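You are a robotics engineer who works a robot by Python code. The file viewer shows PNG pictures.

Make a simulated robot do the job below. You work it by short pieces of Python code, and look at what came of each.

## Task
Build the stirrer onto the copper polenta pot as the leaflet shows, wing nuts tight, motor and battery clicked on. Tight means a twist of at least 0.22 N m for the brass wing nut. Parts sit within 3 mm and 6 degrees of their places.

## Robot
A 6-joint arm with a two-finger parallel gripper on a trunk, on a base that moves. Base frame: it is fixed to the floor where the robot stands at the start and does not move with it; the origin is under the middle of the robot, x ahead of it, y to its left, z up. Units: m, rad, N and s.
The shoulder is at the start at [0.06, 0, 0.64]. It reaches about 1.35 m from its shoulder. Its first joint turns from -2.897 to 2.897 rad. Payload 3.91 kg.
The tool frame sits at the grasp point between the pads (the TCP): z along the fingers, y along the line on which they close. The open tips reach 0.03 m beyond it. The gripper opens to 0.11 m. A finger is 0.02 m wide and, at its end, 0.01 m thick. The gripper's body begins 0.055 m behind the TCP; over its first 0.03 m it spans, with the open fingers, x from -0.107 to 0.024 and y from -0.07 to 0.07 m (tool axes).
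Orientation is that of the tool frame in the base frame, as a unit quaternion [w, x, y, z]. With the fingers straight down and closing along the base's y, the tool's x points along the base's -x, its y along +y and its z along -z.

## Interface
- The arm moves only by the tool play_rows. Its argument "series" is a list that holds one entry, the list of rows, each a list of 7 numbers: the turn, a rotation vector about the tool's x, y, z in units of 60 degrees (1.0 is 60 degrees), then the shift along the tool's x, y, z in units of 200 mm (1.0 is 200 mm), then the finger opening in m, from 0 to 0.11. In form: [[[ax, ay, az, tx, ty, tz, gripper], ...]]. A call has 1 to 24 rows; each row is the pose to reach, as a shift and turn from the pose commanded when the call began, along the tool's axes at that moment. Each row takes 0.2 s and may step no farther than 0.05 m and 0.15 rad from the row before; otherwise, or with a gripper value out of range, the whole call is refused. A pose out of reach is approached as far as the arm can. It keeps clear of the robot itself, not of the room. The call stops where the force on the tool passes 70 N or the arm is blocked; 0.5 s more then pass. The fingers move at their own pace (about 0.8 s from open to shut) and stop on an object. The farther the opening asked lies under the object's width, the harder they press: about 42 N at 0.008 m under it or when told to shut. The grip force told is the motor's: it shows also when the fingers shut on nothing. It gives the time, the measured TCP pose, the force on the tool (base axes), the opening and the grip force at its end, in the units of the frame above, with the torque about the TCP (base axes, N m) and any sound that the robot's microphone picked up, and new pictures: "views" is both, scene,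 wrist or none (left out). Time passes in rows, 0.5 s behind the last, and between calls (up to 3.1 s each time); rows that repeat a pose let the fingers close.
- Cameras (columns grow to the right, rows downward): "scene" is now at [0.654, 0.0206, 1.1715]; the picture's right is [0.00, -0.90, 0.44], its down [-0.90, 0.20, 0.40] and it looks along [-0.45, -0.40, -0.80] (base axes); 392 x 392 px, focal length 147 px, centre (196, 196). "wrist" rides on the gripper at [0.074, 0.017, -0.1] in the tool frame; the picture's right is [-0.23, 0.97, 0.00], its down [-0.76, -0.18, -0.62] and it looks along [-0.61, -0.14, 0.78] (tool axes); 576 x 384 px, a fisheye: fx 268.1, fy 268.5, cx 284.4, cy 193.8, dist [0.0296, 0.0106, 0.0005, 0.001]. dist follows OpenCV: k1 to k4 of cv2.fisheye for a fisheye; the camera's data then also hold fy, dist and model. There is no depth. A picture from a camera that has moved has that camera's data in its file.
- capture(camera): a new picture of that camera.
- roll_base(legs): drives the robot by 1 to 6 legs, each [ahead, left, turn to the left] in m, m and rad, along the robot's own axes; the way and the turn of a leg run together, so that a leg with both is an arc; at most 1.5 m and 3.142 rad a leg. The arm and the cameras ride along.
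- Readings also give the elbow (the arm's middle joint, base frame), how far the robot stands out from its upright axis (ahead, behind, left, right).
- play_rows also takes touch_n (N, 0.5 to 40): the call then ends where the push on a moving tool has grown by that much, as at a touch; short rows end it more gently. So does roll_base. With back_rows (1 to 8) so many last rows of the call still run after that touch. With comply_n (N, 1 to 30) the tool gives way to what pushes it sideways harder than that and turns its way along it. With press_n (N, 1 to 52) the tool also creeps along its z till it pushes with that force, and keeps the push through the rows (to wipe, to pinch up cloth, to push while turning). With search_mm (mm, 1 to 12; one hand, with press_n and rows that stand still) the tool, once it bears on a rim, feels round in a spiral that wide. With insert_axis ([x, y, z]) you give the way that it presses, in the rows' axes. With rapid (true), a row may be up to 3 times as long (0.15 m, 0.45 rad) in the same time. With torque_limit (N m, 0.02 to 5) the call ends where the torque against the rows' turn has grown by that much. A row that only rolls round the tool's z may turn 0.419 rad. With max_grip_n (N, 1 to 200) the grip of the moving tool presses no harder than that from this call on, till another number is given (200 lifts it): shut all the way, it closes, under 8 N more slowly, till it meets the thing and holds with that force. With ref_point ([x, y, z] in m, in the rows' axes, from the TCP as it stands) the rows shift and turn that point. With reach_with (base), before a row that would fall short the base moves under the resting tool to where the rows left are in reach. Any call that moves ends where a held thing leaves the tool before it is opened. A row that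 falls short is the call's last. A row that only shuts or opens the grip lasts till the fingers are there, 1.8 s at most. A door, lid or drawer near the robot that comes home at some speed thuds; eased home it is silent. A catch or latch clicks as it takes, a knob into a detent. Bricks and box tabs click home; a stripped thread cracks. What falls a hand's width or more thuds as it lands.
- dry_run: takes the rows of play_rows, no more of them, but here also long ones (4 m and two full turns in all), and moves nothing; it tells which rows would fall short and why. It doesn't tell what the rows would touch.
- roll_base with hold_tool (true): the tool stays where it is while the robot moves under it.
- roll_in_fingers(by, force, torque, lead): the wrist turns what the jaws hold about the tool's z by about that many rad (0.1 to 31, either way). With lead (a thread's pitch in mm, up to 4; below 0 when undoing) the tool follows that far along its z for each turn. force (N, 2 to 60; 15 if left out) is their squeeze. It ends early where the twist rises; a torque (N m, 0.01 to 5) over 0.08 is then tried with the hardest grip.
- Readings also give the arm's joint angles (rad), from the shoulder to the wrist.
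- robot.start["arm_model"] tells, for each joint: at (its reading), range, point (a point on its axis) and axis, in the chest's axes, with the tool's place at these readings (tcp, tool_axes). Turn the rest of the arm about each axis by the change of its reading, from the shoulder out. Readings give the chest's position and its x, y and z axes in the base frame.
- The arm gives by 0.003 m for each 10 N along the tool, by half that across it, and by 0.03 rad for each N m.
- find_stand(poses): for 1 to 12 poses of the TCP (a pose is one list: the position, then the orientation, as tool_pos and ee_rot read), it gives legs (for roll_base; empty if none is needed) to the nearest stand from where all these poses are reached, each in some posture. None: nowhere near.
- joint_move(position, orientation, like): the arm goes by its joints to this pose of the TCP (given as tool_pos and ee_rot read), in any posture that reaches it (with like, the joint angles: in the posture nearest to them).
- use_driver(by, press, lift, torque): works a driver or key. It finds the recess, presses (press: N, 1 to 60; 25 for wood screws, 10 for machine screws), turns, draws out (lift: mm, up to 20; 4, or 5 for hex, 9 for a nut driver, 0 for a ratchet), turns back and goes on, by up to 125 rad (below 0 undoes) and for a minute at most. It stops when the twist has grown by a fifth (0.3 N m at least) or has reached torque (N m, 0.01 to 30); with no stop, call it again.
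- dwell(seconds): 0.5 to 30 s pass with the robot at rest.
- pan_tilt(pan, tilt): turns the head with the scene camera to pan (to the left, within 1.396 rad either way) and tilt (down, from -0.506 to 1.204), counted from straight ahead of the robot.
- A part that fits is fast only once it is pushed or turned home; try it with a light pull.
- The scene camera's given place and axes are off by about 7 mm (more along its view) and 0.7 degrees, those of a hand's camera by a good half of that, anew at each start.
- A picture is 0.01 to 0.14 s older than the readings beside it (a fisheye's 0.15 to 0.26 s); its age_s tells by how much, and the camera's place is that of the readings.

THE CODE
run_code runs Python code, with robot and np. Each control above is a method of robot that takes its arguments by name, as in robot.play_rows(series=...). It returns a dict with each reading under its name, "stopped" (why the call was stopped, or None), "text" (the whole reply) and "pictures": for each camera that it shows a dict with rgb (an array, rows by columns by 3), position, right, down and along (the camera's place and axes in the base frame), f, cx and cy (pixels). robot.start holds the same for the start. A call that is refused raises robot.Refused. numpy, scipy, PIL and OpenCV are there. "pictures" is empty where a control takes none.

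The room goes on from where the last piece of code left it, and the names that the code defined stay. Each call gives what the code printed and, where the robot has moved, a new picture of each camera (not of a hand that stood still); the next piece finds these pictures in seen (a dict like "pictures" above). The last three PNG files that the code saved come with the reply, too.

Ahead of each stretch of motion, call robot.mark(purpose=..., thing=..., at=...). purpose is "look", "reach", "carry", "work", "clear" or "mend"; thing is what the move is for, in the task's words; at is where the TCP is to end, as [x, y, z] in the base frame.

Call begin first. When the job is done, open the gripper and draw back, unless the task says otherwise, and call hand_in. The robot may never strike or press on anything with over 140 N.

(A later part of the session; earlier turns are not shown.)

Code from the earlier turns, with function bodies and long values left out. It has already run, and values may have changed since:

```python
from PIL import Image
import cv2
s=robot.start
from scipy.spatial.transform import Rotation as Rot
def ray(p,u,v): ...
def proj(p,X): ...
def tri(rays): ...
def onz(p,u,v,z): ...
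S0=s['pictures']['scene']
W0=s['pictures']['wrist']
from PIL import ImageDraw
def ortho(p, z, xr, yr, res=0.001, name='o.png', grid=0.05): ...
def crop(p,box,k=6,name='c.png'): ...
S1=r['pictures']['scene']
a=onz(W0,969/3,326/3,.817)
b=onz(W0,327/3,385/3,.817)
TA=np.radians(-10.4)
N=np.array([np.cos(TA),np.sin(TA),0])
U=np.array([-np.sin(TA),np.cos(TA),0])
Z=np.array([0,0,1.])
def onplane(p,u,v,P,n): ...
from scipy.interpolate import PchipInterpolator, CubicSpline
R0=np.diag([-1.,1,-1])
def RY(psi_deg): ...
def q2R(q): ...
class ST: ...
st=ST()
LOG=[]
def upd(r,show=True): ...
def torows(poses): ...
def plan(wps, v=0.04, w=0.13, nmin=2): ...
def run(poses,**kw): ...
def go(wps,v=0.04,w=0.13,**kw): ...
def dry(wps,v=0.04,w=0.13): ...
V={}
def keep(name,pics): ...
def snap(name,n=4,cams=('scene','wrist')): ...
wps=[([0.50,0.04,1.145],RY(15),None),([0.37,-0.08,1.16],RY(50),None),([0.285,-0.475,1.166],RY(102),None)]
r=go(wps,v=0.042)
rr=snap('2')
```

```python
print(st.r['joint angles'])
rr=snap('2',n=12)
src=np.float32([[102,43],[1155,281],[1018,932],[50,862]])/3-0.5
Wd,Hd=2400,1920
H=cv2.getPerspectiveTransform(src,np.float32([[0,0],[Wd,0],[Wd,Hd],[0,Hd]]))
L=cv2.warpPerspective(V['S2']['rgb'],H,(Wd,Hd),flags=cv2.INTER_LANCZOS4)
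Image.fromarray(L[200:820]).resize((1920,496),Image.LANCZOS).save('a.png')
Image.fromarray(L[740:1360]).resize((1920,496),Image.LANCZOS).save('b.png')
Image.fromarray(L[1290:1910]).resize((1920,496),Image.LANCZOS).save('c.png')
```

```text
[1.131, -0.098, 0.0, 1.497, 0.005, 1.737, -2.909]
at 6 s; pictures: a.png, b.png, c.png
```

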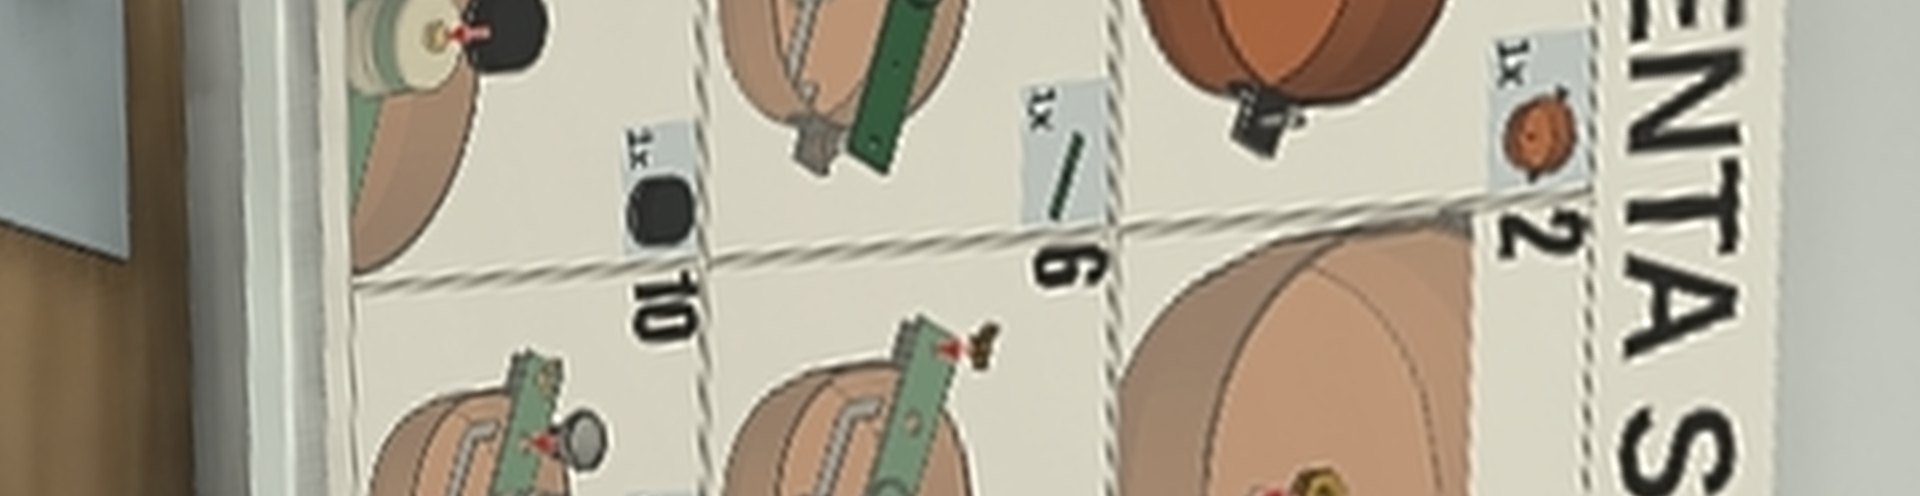

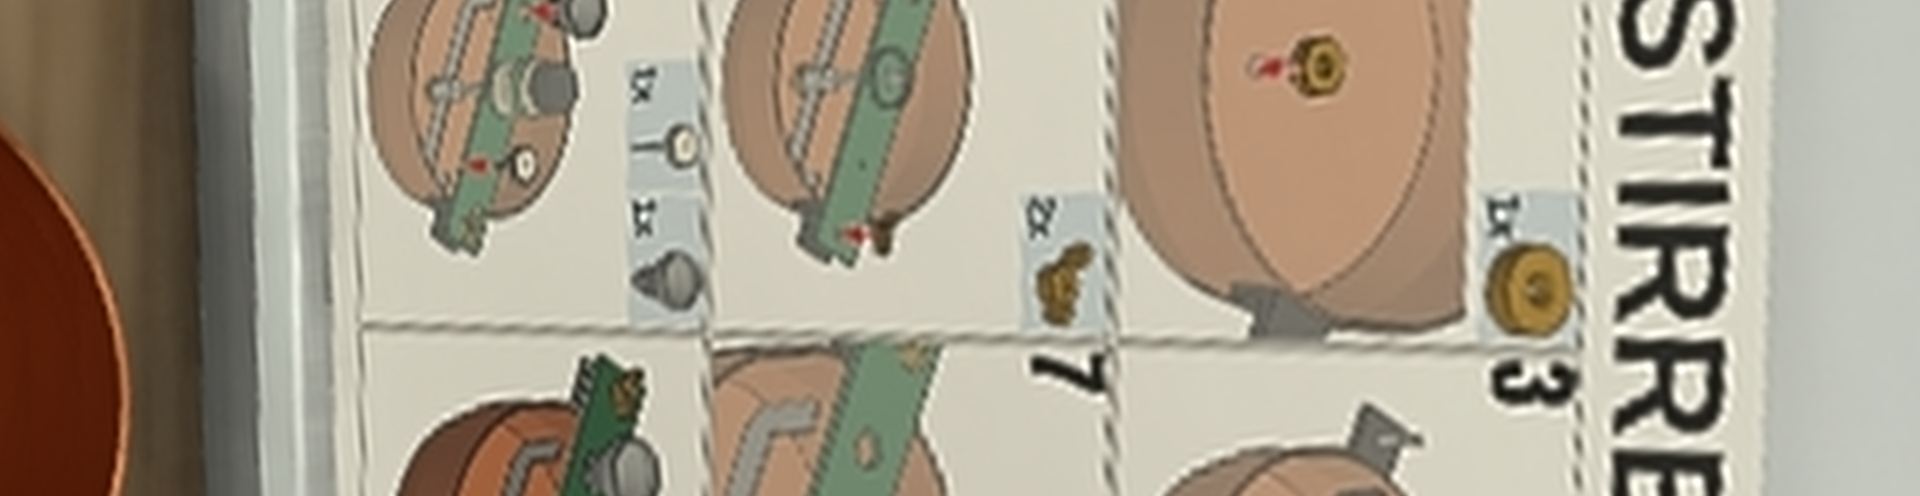

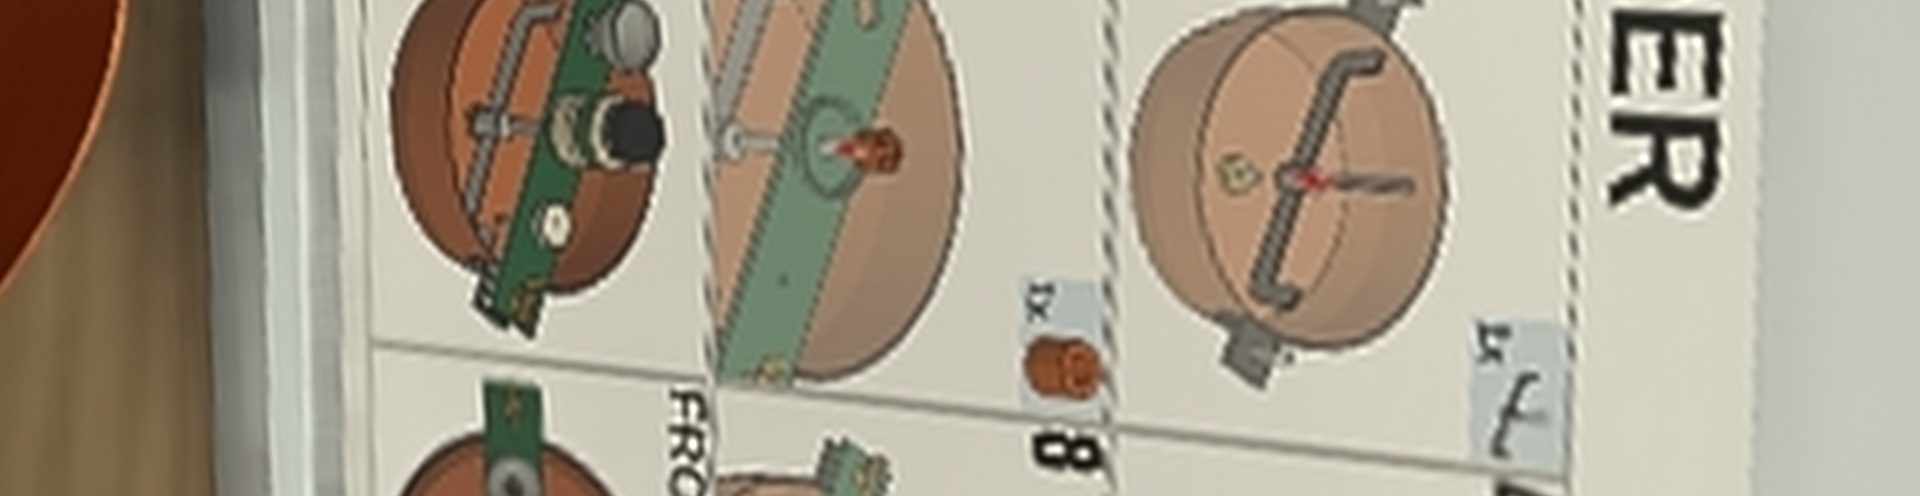

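```python
L=cv2.warpPerspective(np.ascontiguousarray(np.rot90(V['S2']['rgb'])),H,(Wd,Hd),flags=cv2.INTER_LANCZOS4)
Image.fromarray(L[200:1910,:1220]).save('a.png')
Image.fromarray(L[200:1910,1180:]).save('b.png')
crop(V['W2'],(110,0,330,270),6,'c.png')
```

```text
at 6 s; pictures: a.png, b.png, c.png
```

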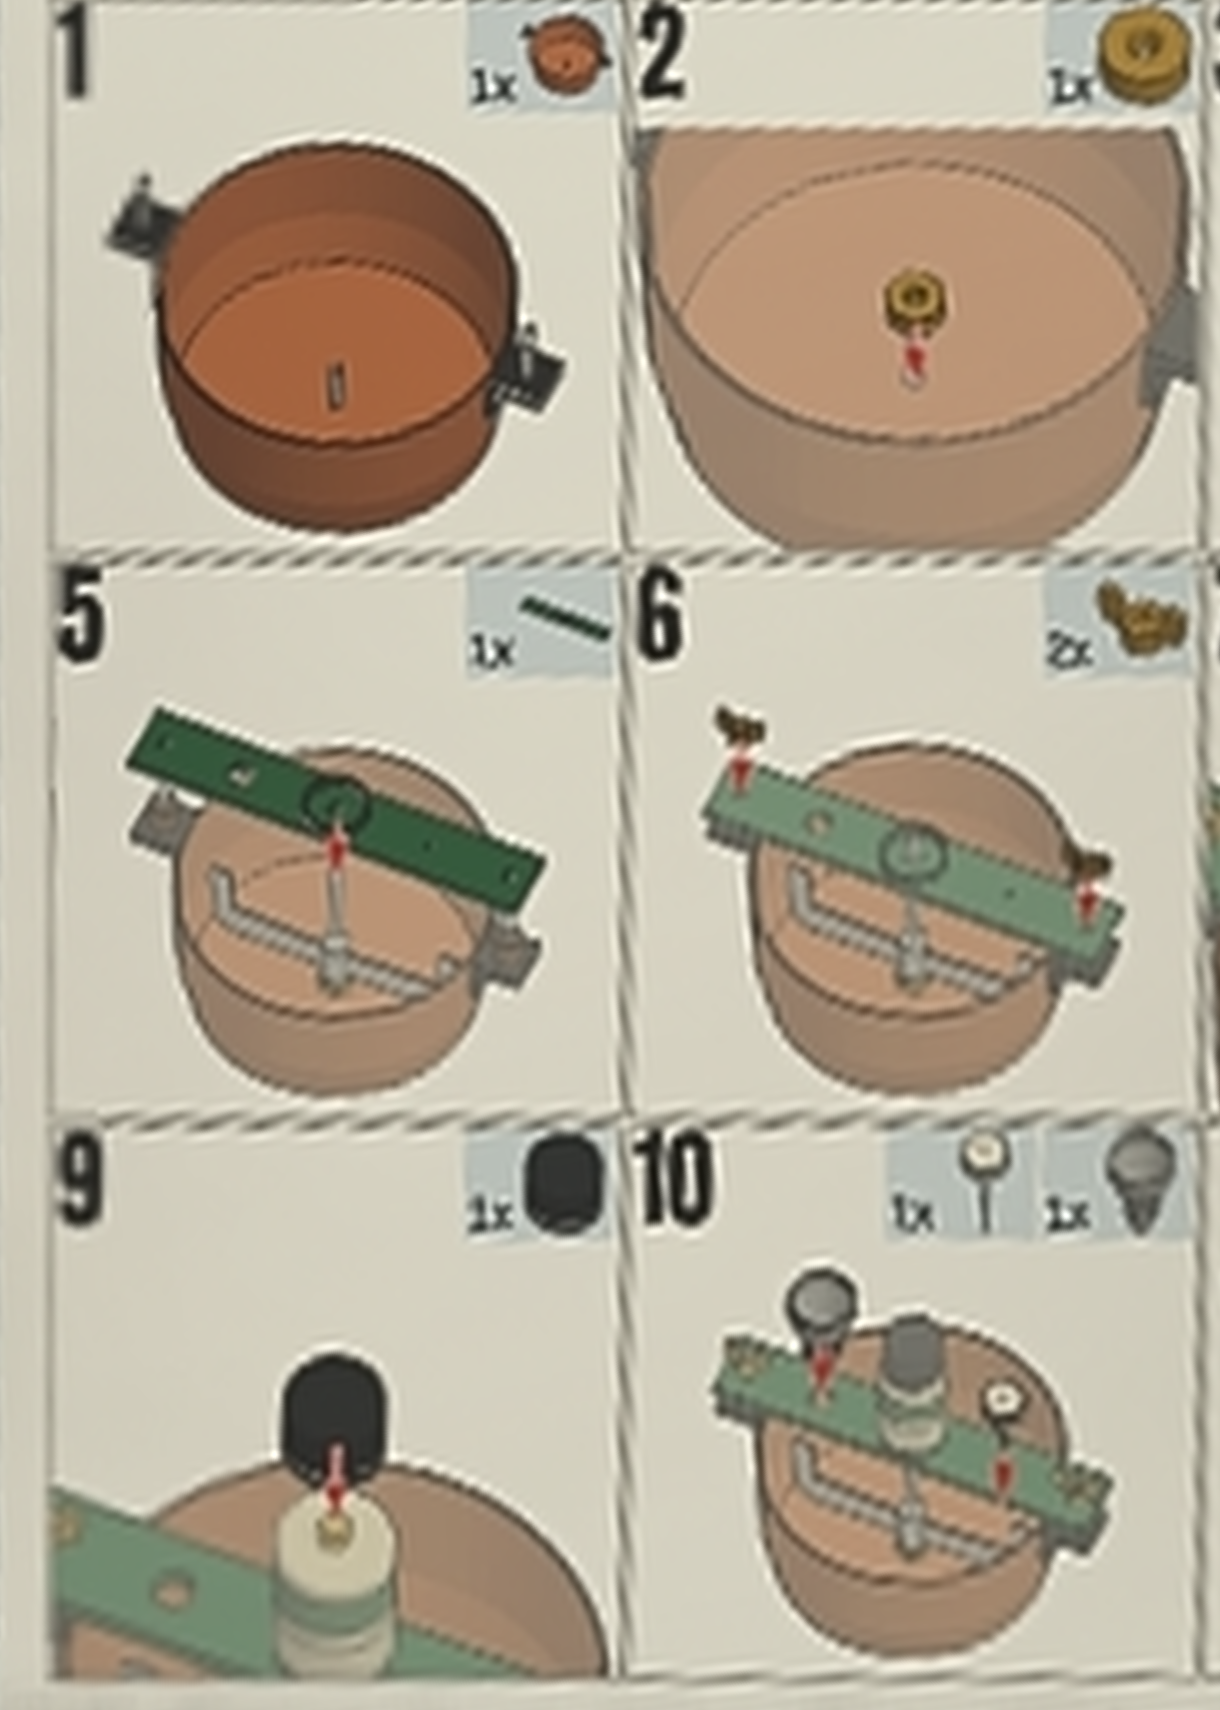

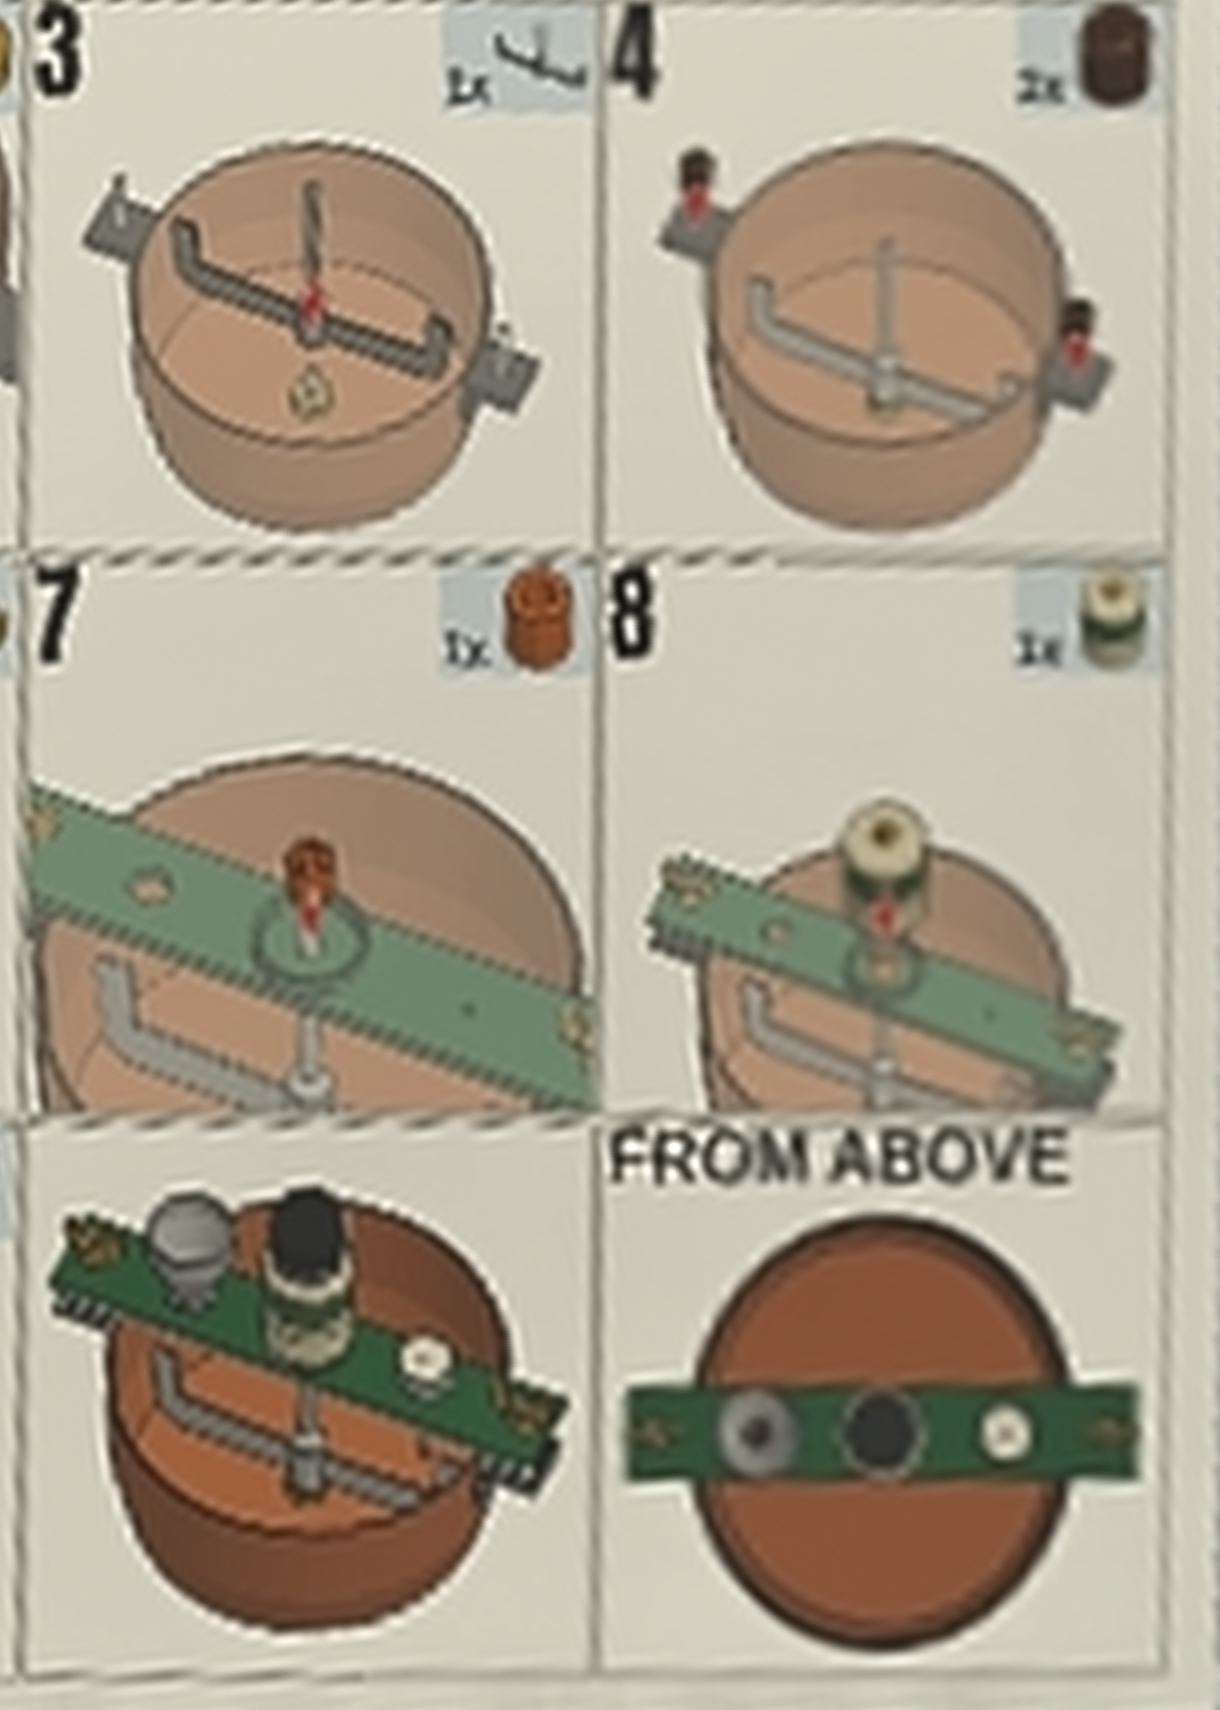

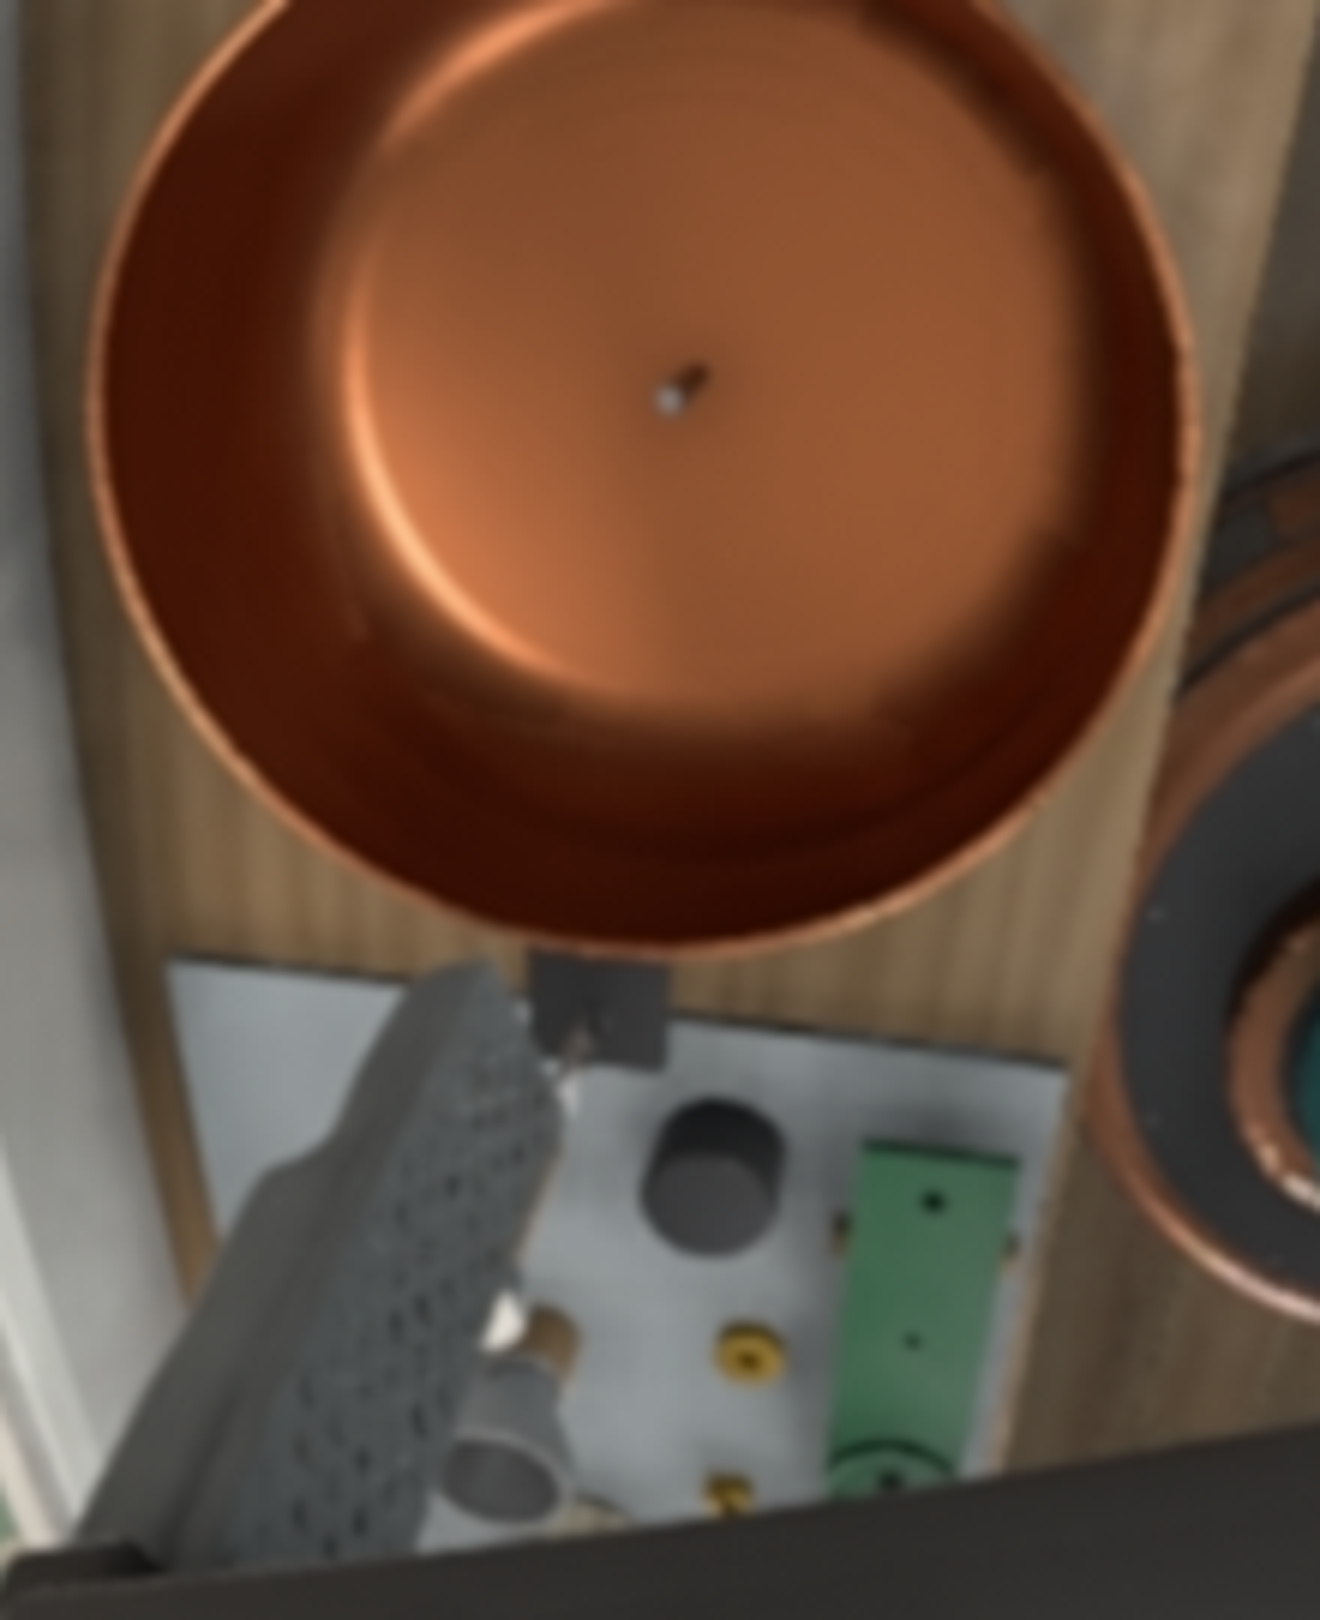

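```python
print(st.r['text'])
def Rc(p): return np.c_[p['right'],p['down'],p['along']]
for k,p in V.items():
    print(k,p['head'],p['tR'].T@(p['position']-p['tp']),Rot.from_matrix(p['tR'].T@Rc(p)).as_rotvec(),p['position'])
from scipy.optimize import least_squares
rimW=np.array([(280,5),(165,140),(105,300),(95,420),(120,580),(180,690),(270,800),(400,890),(530,935),(670,950),(870,915),(1040,800),(1140,650),(1190,440),(1180,330),(1130,180),(1050,65)])/6+[110,0]
rimS0=np.array([(500,437),(460,431),(410,450),(350,495),(280,582),(240,665),(230,720),(237,780),(290,815),(350,795),(415,750)])/6+[220,100]
rimS2r=np.array([(395,1170),(450,1100),(520,1048),(590,1028),(660,1045),(740,1100),(800,1170)])/3
rimS2=np.c_[392-rimS2r[:,1],rimS2r[:,0]]
for z in (0.91,0.92,0.93,0.94,0.95):
    out=[]
    for nm,pts in (('W2',rimW),('S0',rimS0),('S2',rimS2)):
        P=np.array([onz(V[nm],u,v,z)[:2] for u,v in pts])
        o=least_squares(lambda c:np.linalg.norm(P-c[:2],axis=1)-c[2],[.4,-.45,.12]); out.append((o.x,o.fun.std().round(4)))
    print(z,out)
for z in (0.81,0.82,0.83,0.84,0.85): print(z,onz(V['W2'],110+670/6,400/6,z))
print(tri([ray(V['W2'],110+670/6,400/6),ray(V['S0'],220+290/6,100+588/6)]))
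print('brass',tri([ray(V['W2'],110+749/6,1359/6),ray(V['S0'],50+905/7,90+860/7)]))
print('mat2',tri([ray(V['W2'],110+165/6,963/6),ray(V['S0'],50+1290/7,90+358/7),ray(V['W0'],327/3,385/3),ray(V['S2'],392-1006/3,300/3)]))
print('mat3',tri([ray(V['W2'],110+1072/6,1072/6),ray(V['S0'],50+1133/7,90+995/7)]))
print('bhole',tri([ray(V['W2'],110+934/6,1201/6),ray(V['S0'],50+1094/7,90+968/7)]))
```

```text
time_s: 6.5
tool_pos: [0.2836, -0.473, 1.1665]
ee_rot: [-0.001, 0.777, -0.63, 0.002]
ft_force: [-0.5, -0.3, 0.5]
torque: [-0.01, -0.05, -0.01]
width: 0.1102
grip_force: 0.1
joint angles: [1.131, -0.098, 0.0, 1.497, 0.005, 1.737, -2.909]
elbow: [0.0533, 0.0118, 1.233]
joints allow a turn about the tool's z of: [5.76, 0.0]
robot x, y, heading: [0.0016, 0.0049, 0.001]
stands out: [0.365, 0.305, 0.305, 0.574]
chest position: [0.0615, -0.0008, 0.6397]
chest axes: [[1.0, 0.0, -0.0016], [0.0, 1.0, 0.0014], [0.0016, -0.0014, 1.0]]
head pan, tilt: [-1.203, 0.463]
S1 (-1.201, 0.463) [-0.0635 -0.0913 -0.0939] [ 0.5793  1.1829 -1.078 ] [ 0.6543 -0.0277  1.2244]
S0 (-0.459, 0.463) [-0.0635 -0.0428 -0.0407] [-0.0025  0.6986 -1.4077] [0.654  0.0206 1.1715]
W0 (-0.459, 0.463) [ 0.0739  0.0176 -0.1016] [-0.4789 -0.6015  1.7241] [0.5166 0.081  1.2324]
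S2 (-1.203, 0.463) [-0.0639 -0.0934 -0.0942] [ 0.5786  1.1829 -1.078 ] [ 0.3614 -0.3911  1.261 ]
W2 (-1.203, 0.463) [ 0.0734  0.0165 -0.101 ] [-0.4777 -0.6037  1.724 ] [ 0.2822 -0.5481  1.2676]
0.91 [(array([ 0.3848, -0.4656,  0.1303]), np.float64(0.0008)), (array([ 0.3909, -0.4582,  0.125 ]), np.float64(0.0011)), (array([ 0.3913, -0.4706,  0.1276]), np.float64(0.0004))]
0.92 [(array([ 0.3819, -0.4679,  0.1266]), np.float64(0.0008)), (array([ 0.401 , -0.4399,  0.1202]), np.float64(0.001)), (array([ 0.3904, -0.4683,  0.1239]), np.float64(0.0004))]
0.93 [(array([ 0.379 , -0.4702,  0.123 ]), np.float64(0.0008)), (array([ 0.4111, -0.4216,  0.1155]), np.float64(0.001)), (array([ 0.3896, -0.466 ,  0.1203]), np.float64(0.0003))]
0.94 [(array([ 0.3762, -0.4725,  0.1193]), np.float64(0.0007)), (array([ 0.4211, -0.4033,  0.1107]), np.float64(0.0009)), (array([ 0.3887, -0.4638,  0.1167]), np.float64(0.0003))]
0.95 [(array([ 0.3733, -0.4748,  0.1157]), np.float64(0.0007)), (array([ 0.4312, -0.385 ,  0.1059]), np.float64(0.0009)), (array([ 0.3879, -0.4615,  0.113 ]), np.float64(0.0003))]
0.81 [ 0.3925 -0.4601  0.81  ]
0.82 [ 0.3901 -0.462   0.82  ]
0.83 [ 0.3877 -0.464   0.83  ]
0.84 [ 0.3853 -0.4659  0.84  ]
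0.85 [ 0.3829 -0.4678  0.85  ]
(array([ 0.3871, -0.4654,  0.8353]), [0.0008, 0.0008])
brass (array([ 0.4142, -0.0967,  0.8215]), [0.0016, 0.0016])
mat2 (array([ 0.6089, -0.286 ,  0.8112]), [0.0025, 0.0036, 0.0014, 0.0043])
mat3 (array([ 0.2838, -0.225 ,  0.8092]), [0.0016, 0.0016])
bhole (array([ 0.3329, -0.186 ,  0.8319]), [0.0012, 0.0012])
at 6 s; pictures: none, as the robot has not moved
```

```python
def nu(P): P=np.asarray(P); return np.array([P@N,P@U,P[2]])
def xyz(n,u,z): return n*N+u*U+z*Z
def s2(x,y): return (392-y/3,x/3)
for nm,uv in {'top L':(5,885),'top R':(1058,954),'bot L':(5,912),'bot R':(1046,974),'leaf BL':(50,862),'leaf BR':(1018,932)}.items():
    print(nm,[nu(onz(V['S2'],*s2(*uv),z)) for z in (1.04,1.06,1.08)])
for uv in [(113,5),(114,80),(122,135),(133,190)]:
    print(uv,[nu(onz(V['W2'],*uv,z)) for z in (0.808,1.04,1.06)])
for uv in [(92,5),(95,80),(104,135),(120,200)]:
    print(uv,[nu(onz(V['W2'],*uv,z)) for z in (0.808,1.04,1.06)])
X,e=tri([ray(V['S2'],*s2(102,43)),ray(V['S1'],1118/3,527/3)]);print('leaf TL',nu(X),e)
X,e=tri([ray(V['S2'],*s2(50,862)),ray(V['S1'],495/3,595/3),ray(V['S0'],220+535/6,100+657/6)]);print('leaf BL',nu(X),e)
print(nu([.387,-.465,0]),nu([.5229,-.2157,1.057]),nu([.65,-.24,1.057]),nu([.7102,.1078,.8076]))
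crop(V['W2'],(0,0,200,300),4,'c.png')
```

```text
top L [array([ 0.5744, -0.1067,  1.04  ]), array([ 0.561 , -0.1259,  1.06  ]), array([ 0.5475, -0.1452,  1.08  ])]
top R [array([ 0.5744, -0.6214,  1.04  ]), array([ 0.561, -0.594,  1.06 ]), array([ 0.5476, -0.5667,  1.08  ])]
bot L [array([ 0.5637, -0.1182,  1.04  ]), array([ 0.5513, -0.1364,  1.06  ]), array([ 0.5388, -0.1546,  1.08  ])]
bot R [array([ 0.5642, -0.6021,  1.04  ]), array([ 0.5517, -0.5765,  1.06  ]), array([ 0.5392, -0.5509,  1.08  ])]
leaf BL [array([ 0.5857, -0.1129,  1.04  ]), array([ 0.5713, -0.1316,  1.06  ]), array([ 0.5568, -0.1503,  1.08  ])]
leaf BR [array([ 0.5849, -0.6083,  1.04  ]), array([ 0.5705, -0.5822,  1.06  ]), array([ 0.5561, -0.556 ,  1.08  ])]
(113, 5) [array([ 0.6758, -0.486 ,  0.808 ]), array([ 0.5247, -0.4871,  1.04  ]), array([ 0.5117, -0.4872,  1.06  ])]
(114, 80) [array([ 0.6834, -0.3459,  0.808 ]), array([ 0.5285, -0.4177,  1.04  ]), array([ 0.5151, -0.4239,  1.06  ])]
(122, 135) [array([ 0.682 , -0.2266,  0.808 ]), array([ 0.5278, -0.3586,  1.04  ]), array([ 0.5145, -0.37  ,  1.06  ])]
(133, 190) [array([ 0.682 , -0.0787,  0.808 ]), array([ 0.5278, -0.2854,  1.04  ]), array([ 0.5145, -0.3032,  1.06  ])]
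(92, 5) [array([ 0.7216, -0.4895,  0.808 ]), array([ 0.5474, -0.4888,  1.04  ]), array([ 0.5324, -0.4888,  1.06  ])]
(95, 80) [array([ 0.7294, -0.3456,  0.808 ]), array([ 0.5513, -0.4176,  1.04  ]), array([ 0.5359, -0.4238,  1.06  ])]
(104, 135) [array([ 0.7297, -0.2229,  0.808 ]), array([ 0.5514, -0.3568,  1.04  ]), array([ 0.5361, -0.3683,  1.06  ])]
(120, 200) [array([ 0.7293, -0.0387,  0.808 ]), array([ 0.5512, -0.2656,  1.04  ]), array([ 0.5359, -0.2851,  1.06  ])]
leaf TL [ 0.6355 -0.1455  1.3597] [0.0001, 0.0001]
leaf BL [ 0.5596 -0.1441  1.0726] [0.0022, 0.0043, 0.0049]
[ 0.4646 -0.3875  0.    ] [ 0.5532 -0.1178  1.057 ] [ 0.6826 -0.1187  1.057 ] [0.6791 0.2342 0.8076]
at 6 s; pictures: c.png
```

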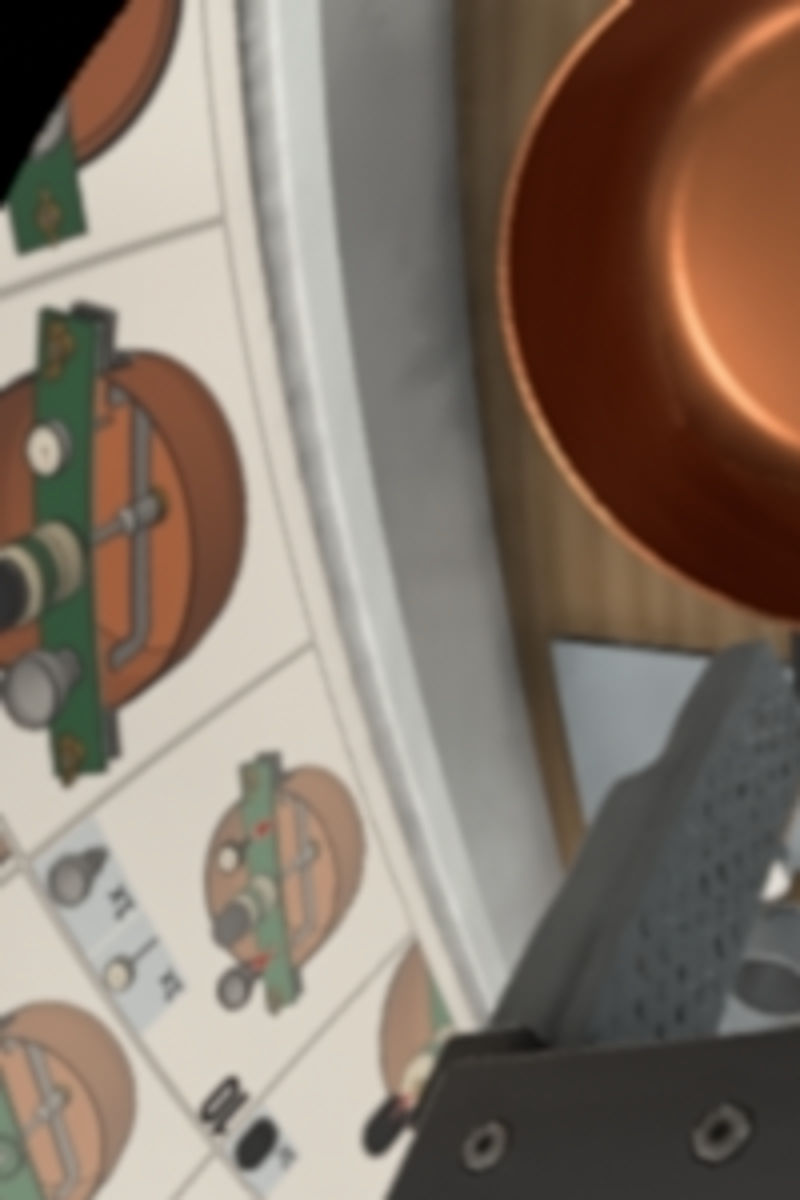

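```python
robot.mark(purpose="look",thing="copper polenta pot",at=[0.284,-0.474,1.166])
r=upd(robot.pan_tilt(pan=0.3,tilt=0.6)); print(r['stands out'],r['head pan, tilt'])
rr=snap('3',n=6)
for k in ('S3','W3'):
    p=V[k];print(k,p['head'],p['tR'].T@(p['position']-p['tp']),Rot.from_matrix(p['tR'].T@Rc(p)).as_rotvec(),p['position'])
crop(V['S3'],(0,0,392,392),3,'c.png')
```

```text
t 8.1 p [ 0.2835 -0.4728  1.1665] yaw,ry,rx [101.93  -0.25  -0.06] F [-0.9  0.4 -0.9] T [ 0.02  0.01 -0.02] w 0.1102 gf 0.1 stop None
   | cut short: leg 1
[0.355, 0.305, 0.305, 0.574] [-0.318, 0.545]
S3 (-0.318, 0.545) [-0.0558 -0.0315 -0.0379] [-0.1781  0.6582 -1.4294] [ 0.3026 -0.4117  1.2044]
W3 (-0.318, 0.545) [ 0.0734  0.0165 -0.101 ] [-0.4776 -0.6037  1.724 ] [ 0.2821 -0.5479  1.2676]
at 8 s; pictures: scene, wrist, c.png
```

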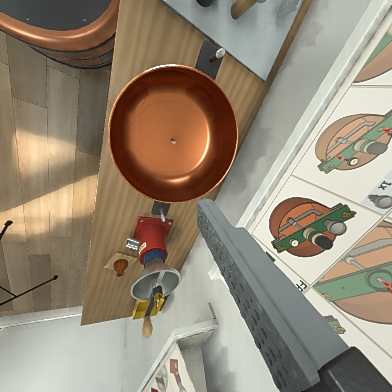

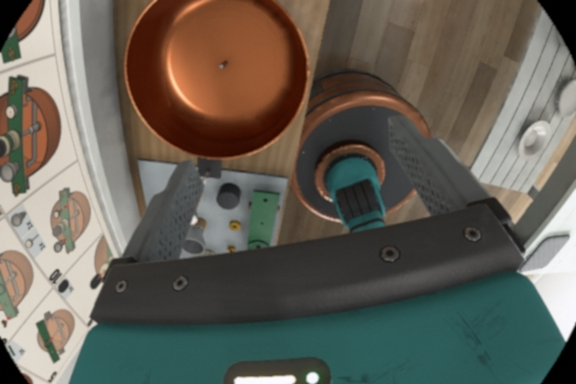

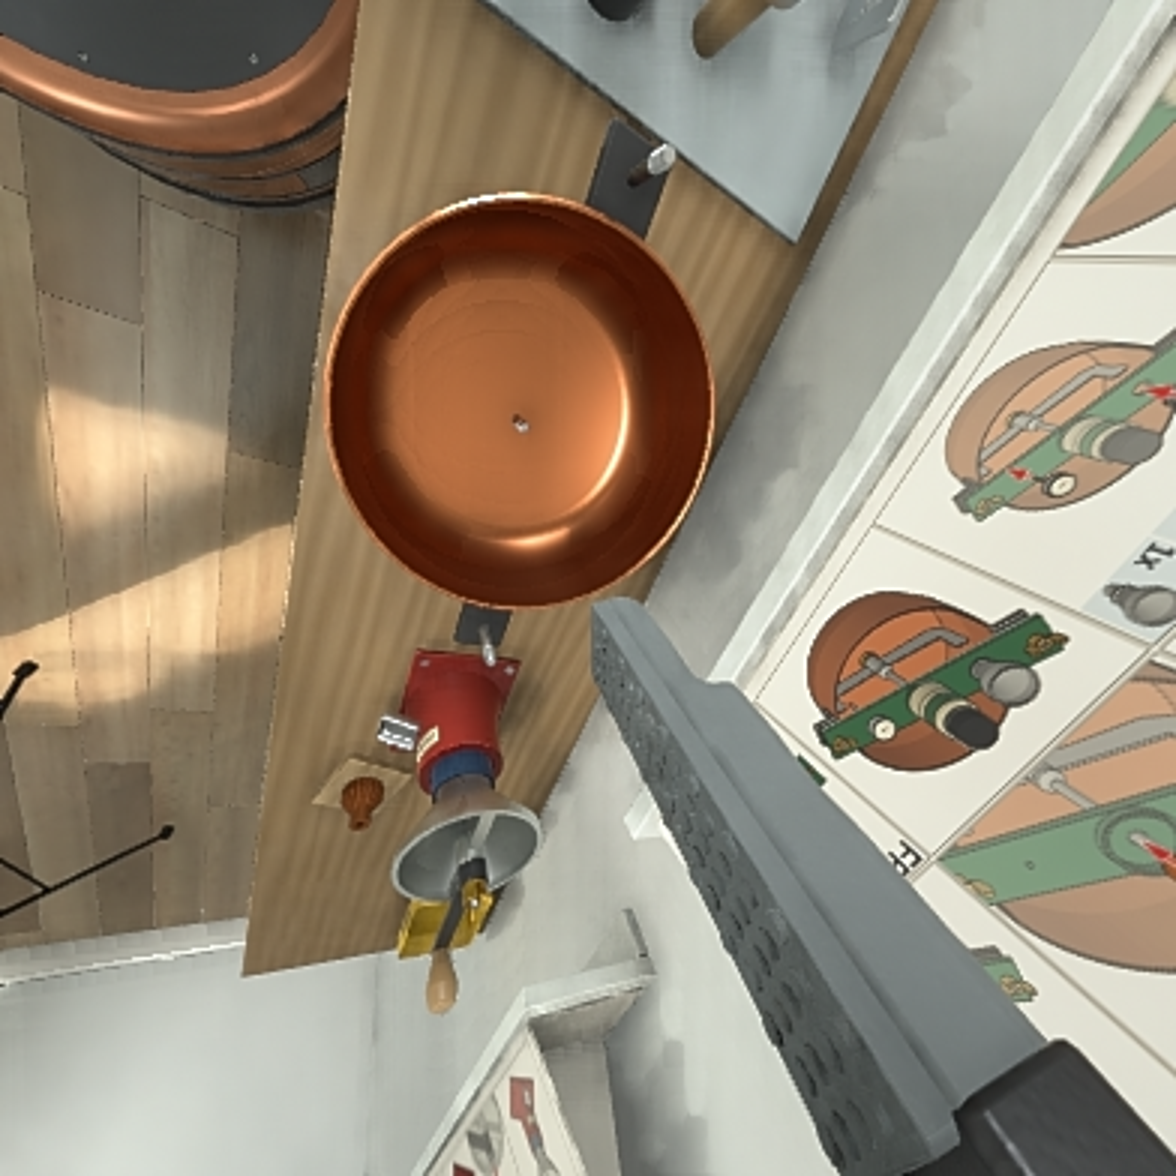

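```python
def zoom(items,half=14,k=12,name='c.png',cols=4):
    # items: (view,(u,v) or 3D point); tick labels give pixel coords (corner convention)
    tiles=[]
    for it in items:
        vn,c=it[:2]; p=V[vn]; uv=proj(cal(vn),c) if len(c)==3 else np.array(c,float)
        u0,v0=int(round(uv[0]))-half,int(round(uv[1]))-half
        im=Image.fromarray(p['rgb']).crop((u0,v0,u0+2*half,v0+2*half)).resize((2*half*k,2*half*k),Image.BICUBIC)
        d=ImageDraw.Draw(im); stp=5 if half<=20 else 10 if half<=60 else 20
        for u in range(u0,u0+2*half):
            if u%stp==0: d.line([((u-u0)*k,0),((u-u0)*k,6)],fill=(255,255,0)); d.text(((u-u0)*k-8,7),str(u),fill=(255,255,0))
        for v in range(v0,v0+2*half):
            if v%stp==0: d.line([(0,(v-v0)*k),(6,(v-v0)*k)],fill=(255,255,0)); d.text((8,(v-v0)*k-5),str(v),fill=(255,255,0))
        x,y=(uv[0]-u0)*k,(uv[1]-v0)*k
        d.line([(x-4,y),(x+4,y)],fill=(0,255,255)); d.line([(x,y-4),(x,y+4)],fill=(0,255,255))
        if len(it)>2:
            for C in it[2]:
                for q in proj(cal(vn),np.atleast_2d(C)):
                    x,y=(q[0]-u0)*k,(q[1]-v0)*k; d.ellipse([x-1,y-1,x+1,y+1],fill=(255,0,255))
        d.text((4,2*half*k-12),'%s + %.1f,%.1f'%(vn,*uv),fill=(0,255,255)); tiles.append(im)
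    w=2*half*k; cols=min(cols,len(tiles)); out=Image.new('RGB',(w*cols,w*((len(tiles)+cols-1)//cols)))
    for i,t in enumerate(tiles): out.paste(t,((i%cols)*w,(i//cols)*w))
    out.save(name)
    zoom.last=[(it[0],)+tuple(np.round(proj(cal(it[0]),it[1]) if len(it[1])==3 else np.array(it[1],float)).astype(int)-half) for it in items]; zoom.geo=(w,cols,k)
    ZM[name]=(list(zoom.last),zoom.geo)
ZM={}
def zp(x,y,name='c.png'):
    last,(w,cols,k)=ZM[name]; i=int(y//w)*cols+int(x//w); vn,u0,v0=last[i]
    return vn,u0+(x%w)/k,v0+(y%w)/k
CAL={'S':np.zeros(6),'W':np.zeros(6)}; DV={}
def cal(vn,c=None,dv=None):
    p=V[vn]; c=CAL[vn[0]] if c is None else c; R=Rc(p); q=dict(p)
    u,_,vt=np.linalg.svd(R); R=u@vt
    pos=p['position']+R@c[:3]; R=R@Rot.from_rotvec(c[3:]).as_matrix()
    dv=DV.get(vn[1:]) if dv is None else dv
    if dv is not None:
        Q=Rot.from_rotvec(dv[3:]).as_matrix(); pos=p['tp']+dv[:3]+Q@(pos-p['tp']); R=Q@R
    q['position']=pos; q['right'],q['down'],q['along']=R.T
    return q
for nm,uv,zs in [('near stud base',(633,181),(.89,.90,.91)),('near stud top',(664,155),(.93,.94,.95)),('far base',(482,627),(.89,.9,.91)),('far top',(490,657),(.93,.94,.95)),('pin',(522,426),(.83,.84)),('mill base',(418,651),(.81,)),('mill base2',(520,660),(.81,)),('hopper',(466,853),(.95,1.0,1.05)),('knob',(441,1000),(1.0,1.05,1.1))]:
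    print(nm,[nu(onz(V['S3'],uv[0]/3,uv[1]/3,z)) for z in zs])
zoom([('S3',(216,57)),('W3',(207,174)),('S0',(258,210)),('W0',(14,58)),('S3',(162,213)),('S3',(174,141)),('W3',(222,66)),('S1',(137,211))],half=20,k=10)
```

```text
near stud base [array([ 0.4682, -0.2362,  0.89  ]), array([ 0.4651, -0.2399,  0.9   ]), array([ 0.4621, -0.2435,  0.91  ])]
near stud top [array([ 0.4669, -0.2345,  0.93  ]), array([ 0.4634, -0.2388,  0.94  ]), array([ 0.46 , -0.243,  0.95 ])]
far base [array([ 0.4659, -0.552 ,  0.89  ]), array([ 0.4629, -0.5456,  0.9   ]), array([ 0.4599, -0.5392,  0.91  ])]
far top [array([ 0.4675, -0.5526,  0.93  ]), array([ 0.464 , -0.5452,  0.94  ]), array([ 0.4605, -0.5379,  0.95  ])]
pin [array([ 0.463 , -0.3929,  0.83  ]), array([ 0.4606, -0.3917,  0.84  ])]
mill base [array([ 0.4331, -0.643 ,  0.81  ])]
mill base2 [array([ 0.5446, -0.6409,  0.81  ])]
hopper [array([ 0.5027, -0.7703,  0.95  ]), array([ 0.477 , -0.6878,  1.    ]), array([ 0.4513, -0.6052,  1.05  ])]
knob [array([ 0.5145, -0.9345,  1.    ]), array([ 0.4797, -0.7916,  1.05  ]), array([ 0.4448, -0.6487,  1.1   ])]
at 8 s; pictures: c.png
```

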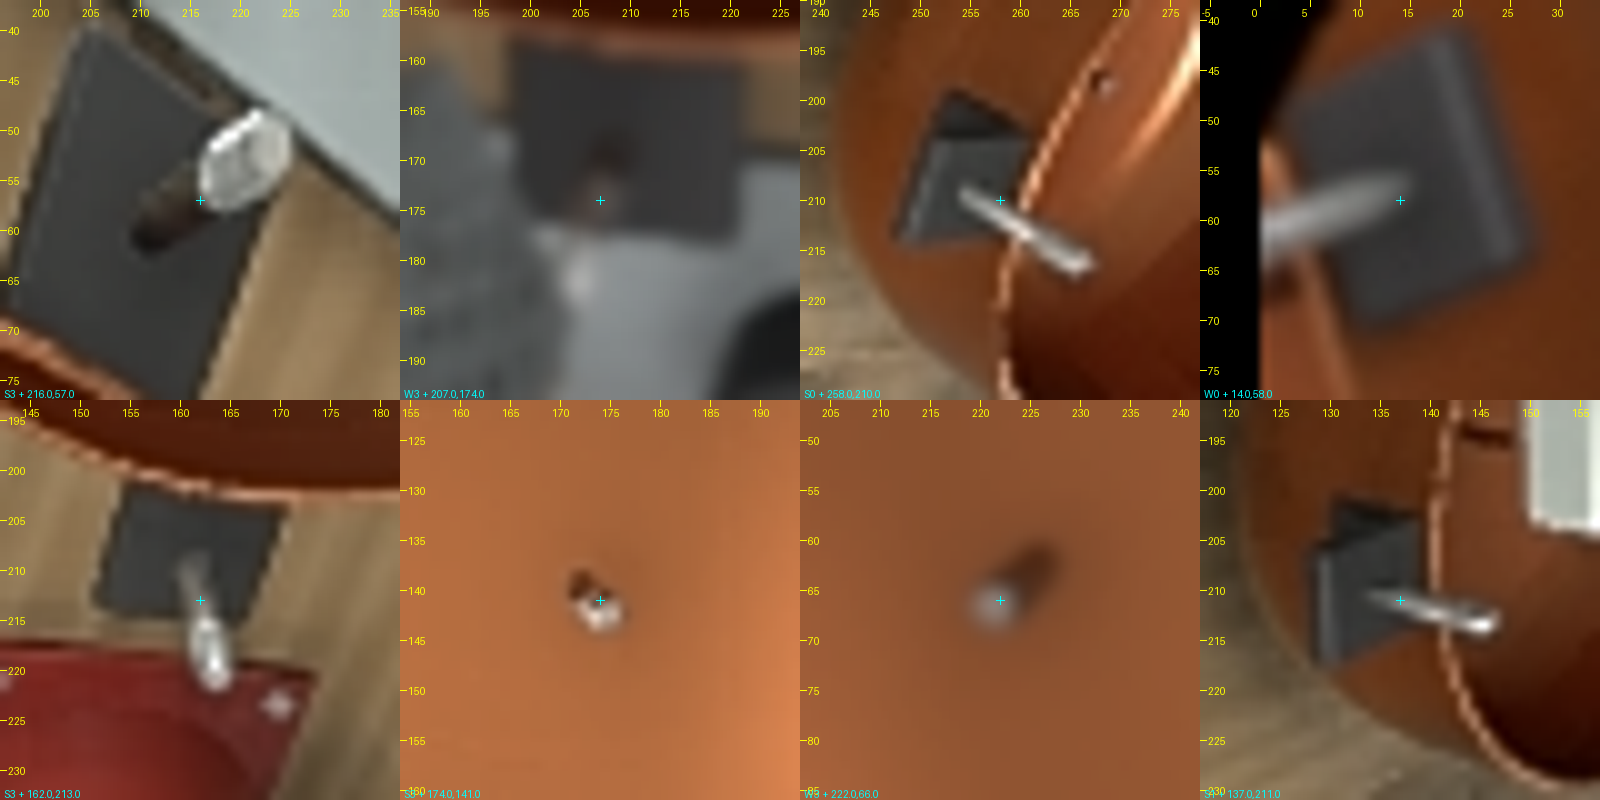

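```python
PS=79.6
robot.mark(purpose="reach",thing="brass washer",at=[0.414,-0.097,0.843])
wps=[([0.385,-0.19,1.06],RY(85),0.06),([0.414,-0.097,0.955],RY(PS),0.042)]
dry(wps)
r=go(wps); print(r['stands out'],r['joint angles'])
```

```text
14 rows; every row is in reach
t 12.2 p [ 0.4145 -0.0991  0.9552] yaw,ry,rx [79.29  0.06  0.25] F [0.5 0.3 0.3] T [-0.01  0.01  0.01] w 0.041 gf 0.1 stop None
   | joints allow a turn about the tool's z of: [4.538, -1.222]
[0.49, 0.305, 0.305, 0.305] [0.278, -0.386, 0.0, 2.124, 0.005, 1.405, -1.667]
at 12 s; pictures: scene, wrist
```

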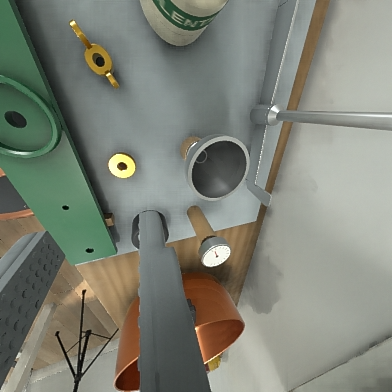

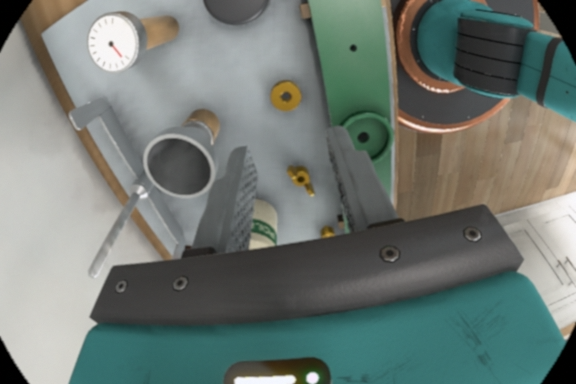

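```python
rr=snap('4',n=6); print({k:v for k,v in rr.items() if k!='pictures'})
def mounts(ks):
    for k in ks:
        p=V[k];print(k,p['head'],p['tR'].T@(p['position']-p['tp']),Rot.from_matrix(p['tR'].T@Rc(p)).as_rotvec(),p['position'])
mounts(('S4','W4'))
crop(V['S4'],(0,0,392,392),4,'a.png'); crop(V['W4'],(0,0,450,300),4,'b.png')
```

```text
{'stopped': None, 'text': 'taken', 'taken': ''}
S4 (-0.318, 0.545) [-0.0549 -0.0295 -0.0376] [-0.1769  0.6583 -1.433 ] [ 0.4537 -0.0508  0.993 ]
W4 (-0.318, 0.545) [ 0.0728  0.0179 -0.1014] [-0.4808 -0.6025  1.7208] [ 0.3835 -0.1677  1.0563]
at 12 s; pictures: a.png, b.png
```

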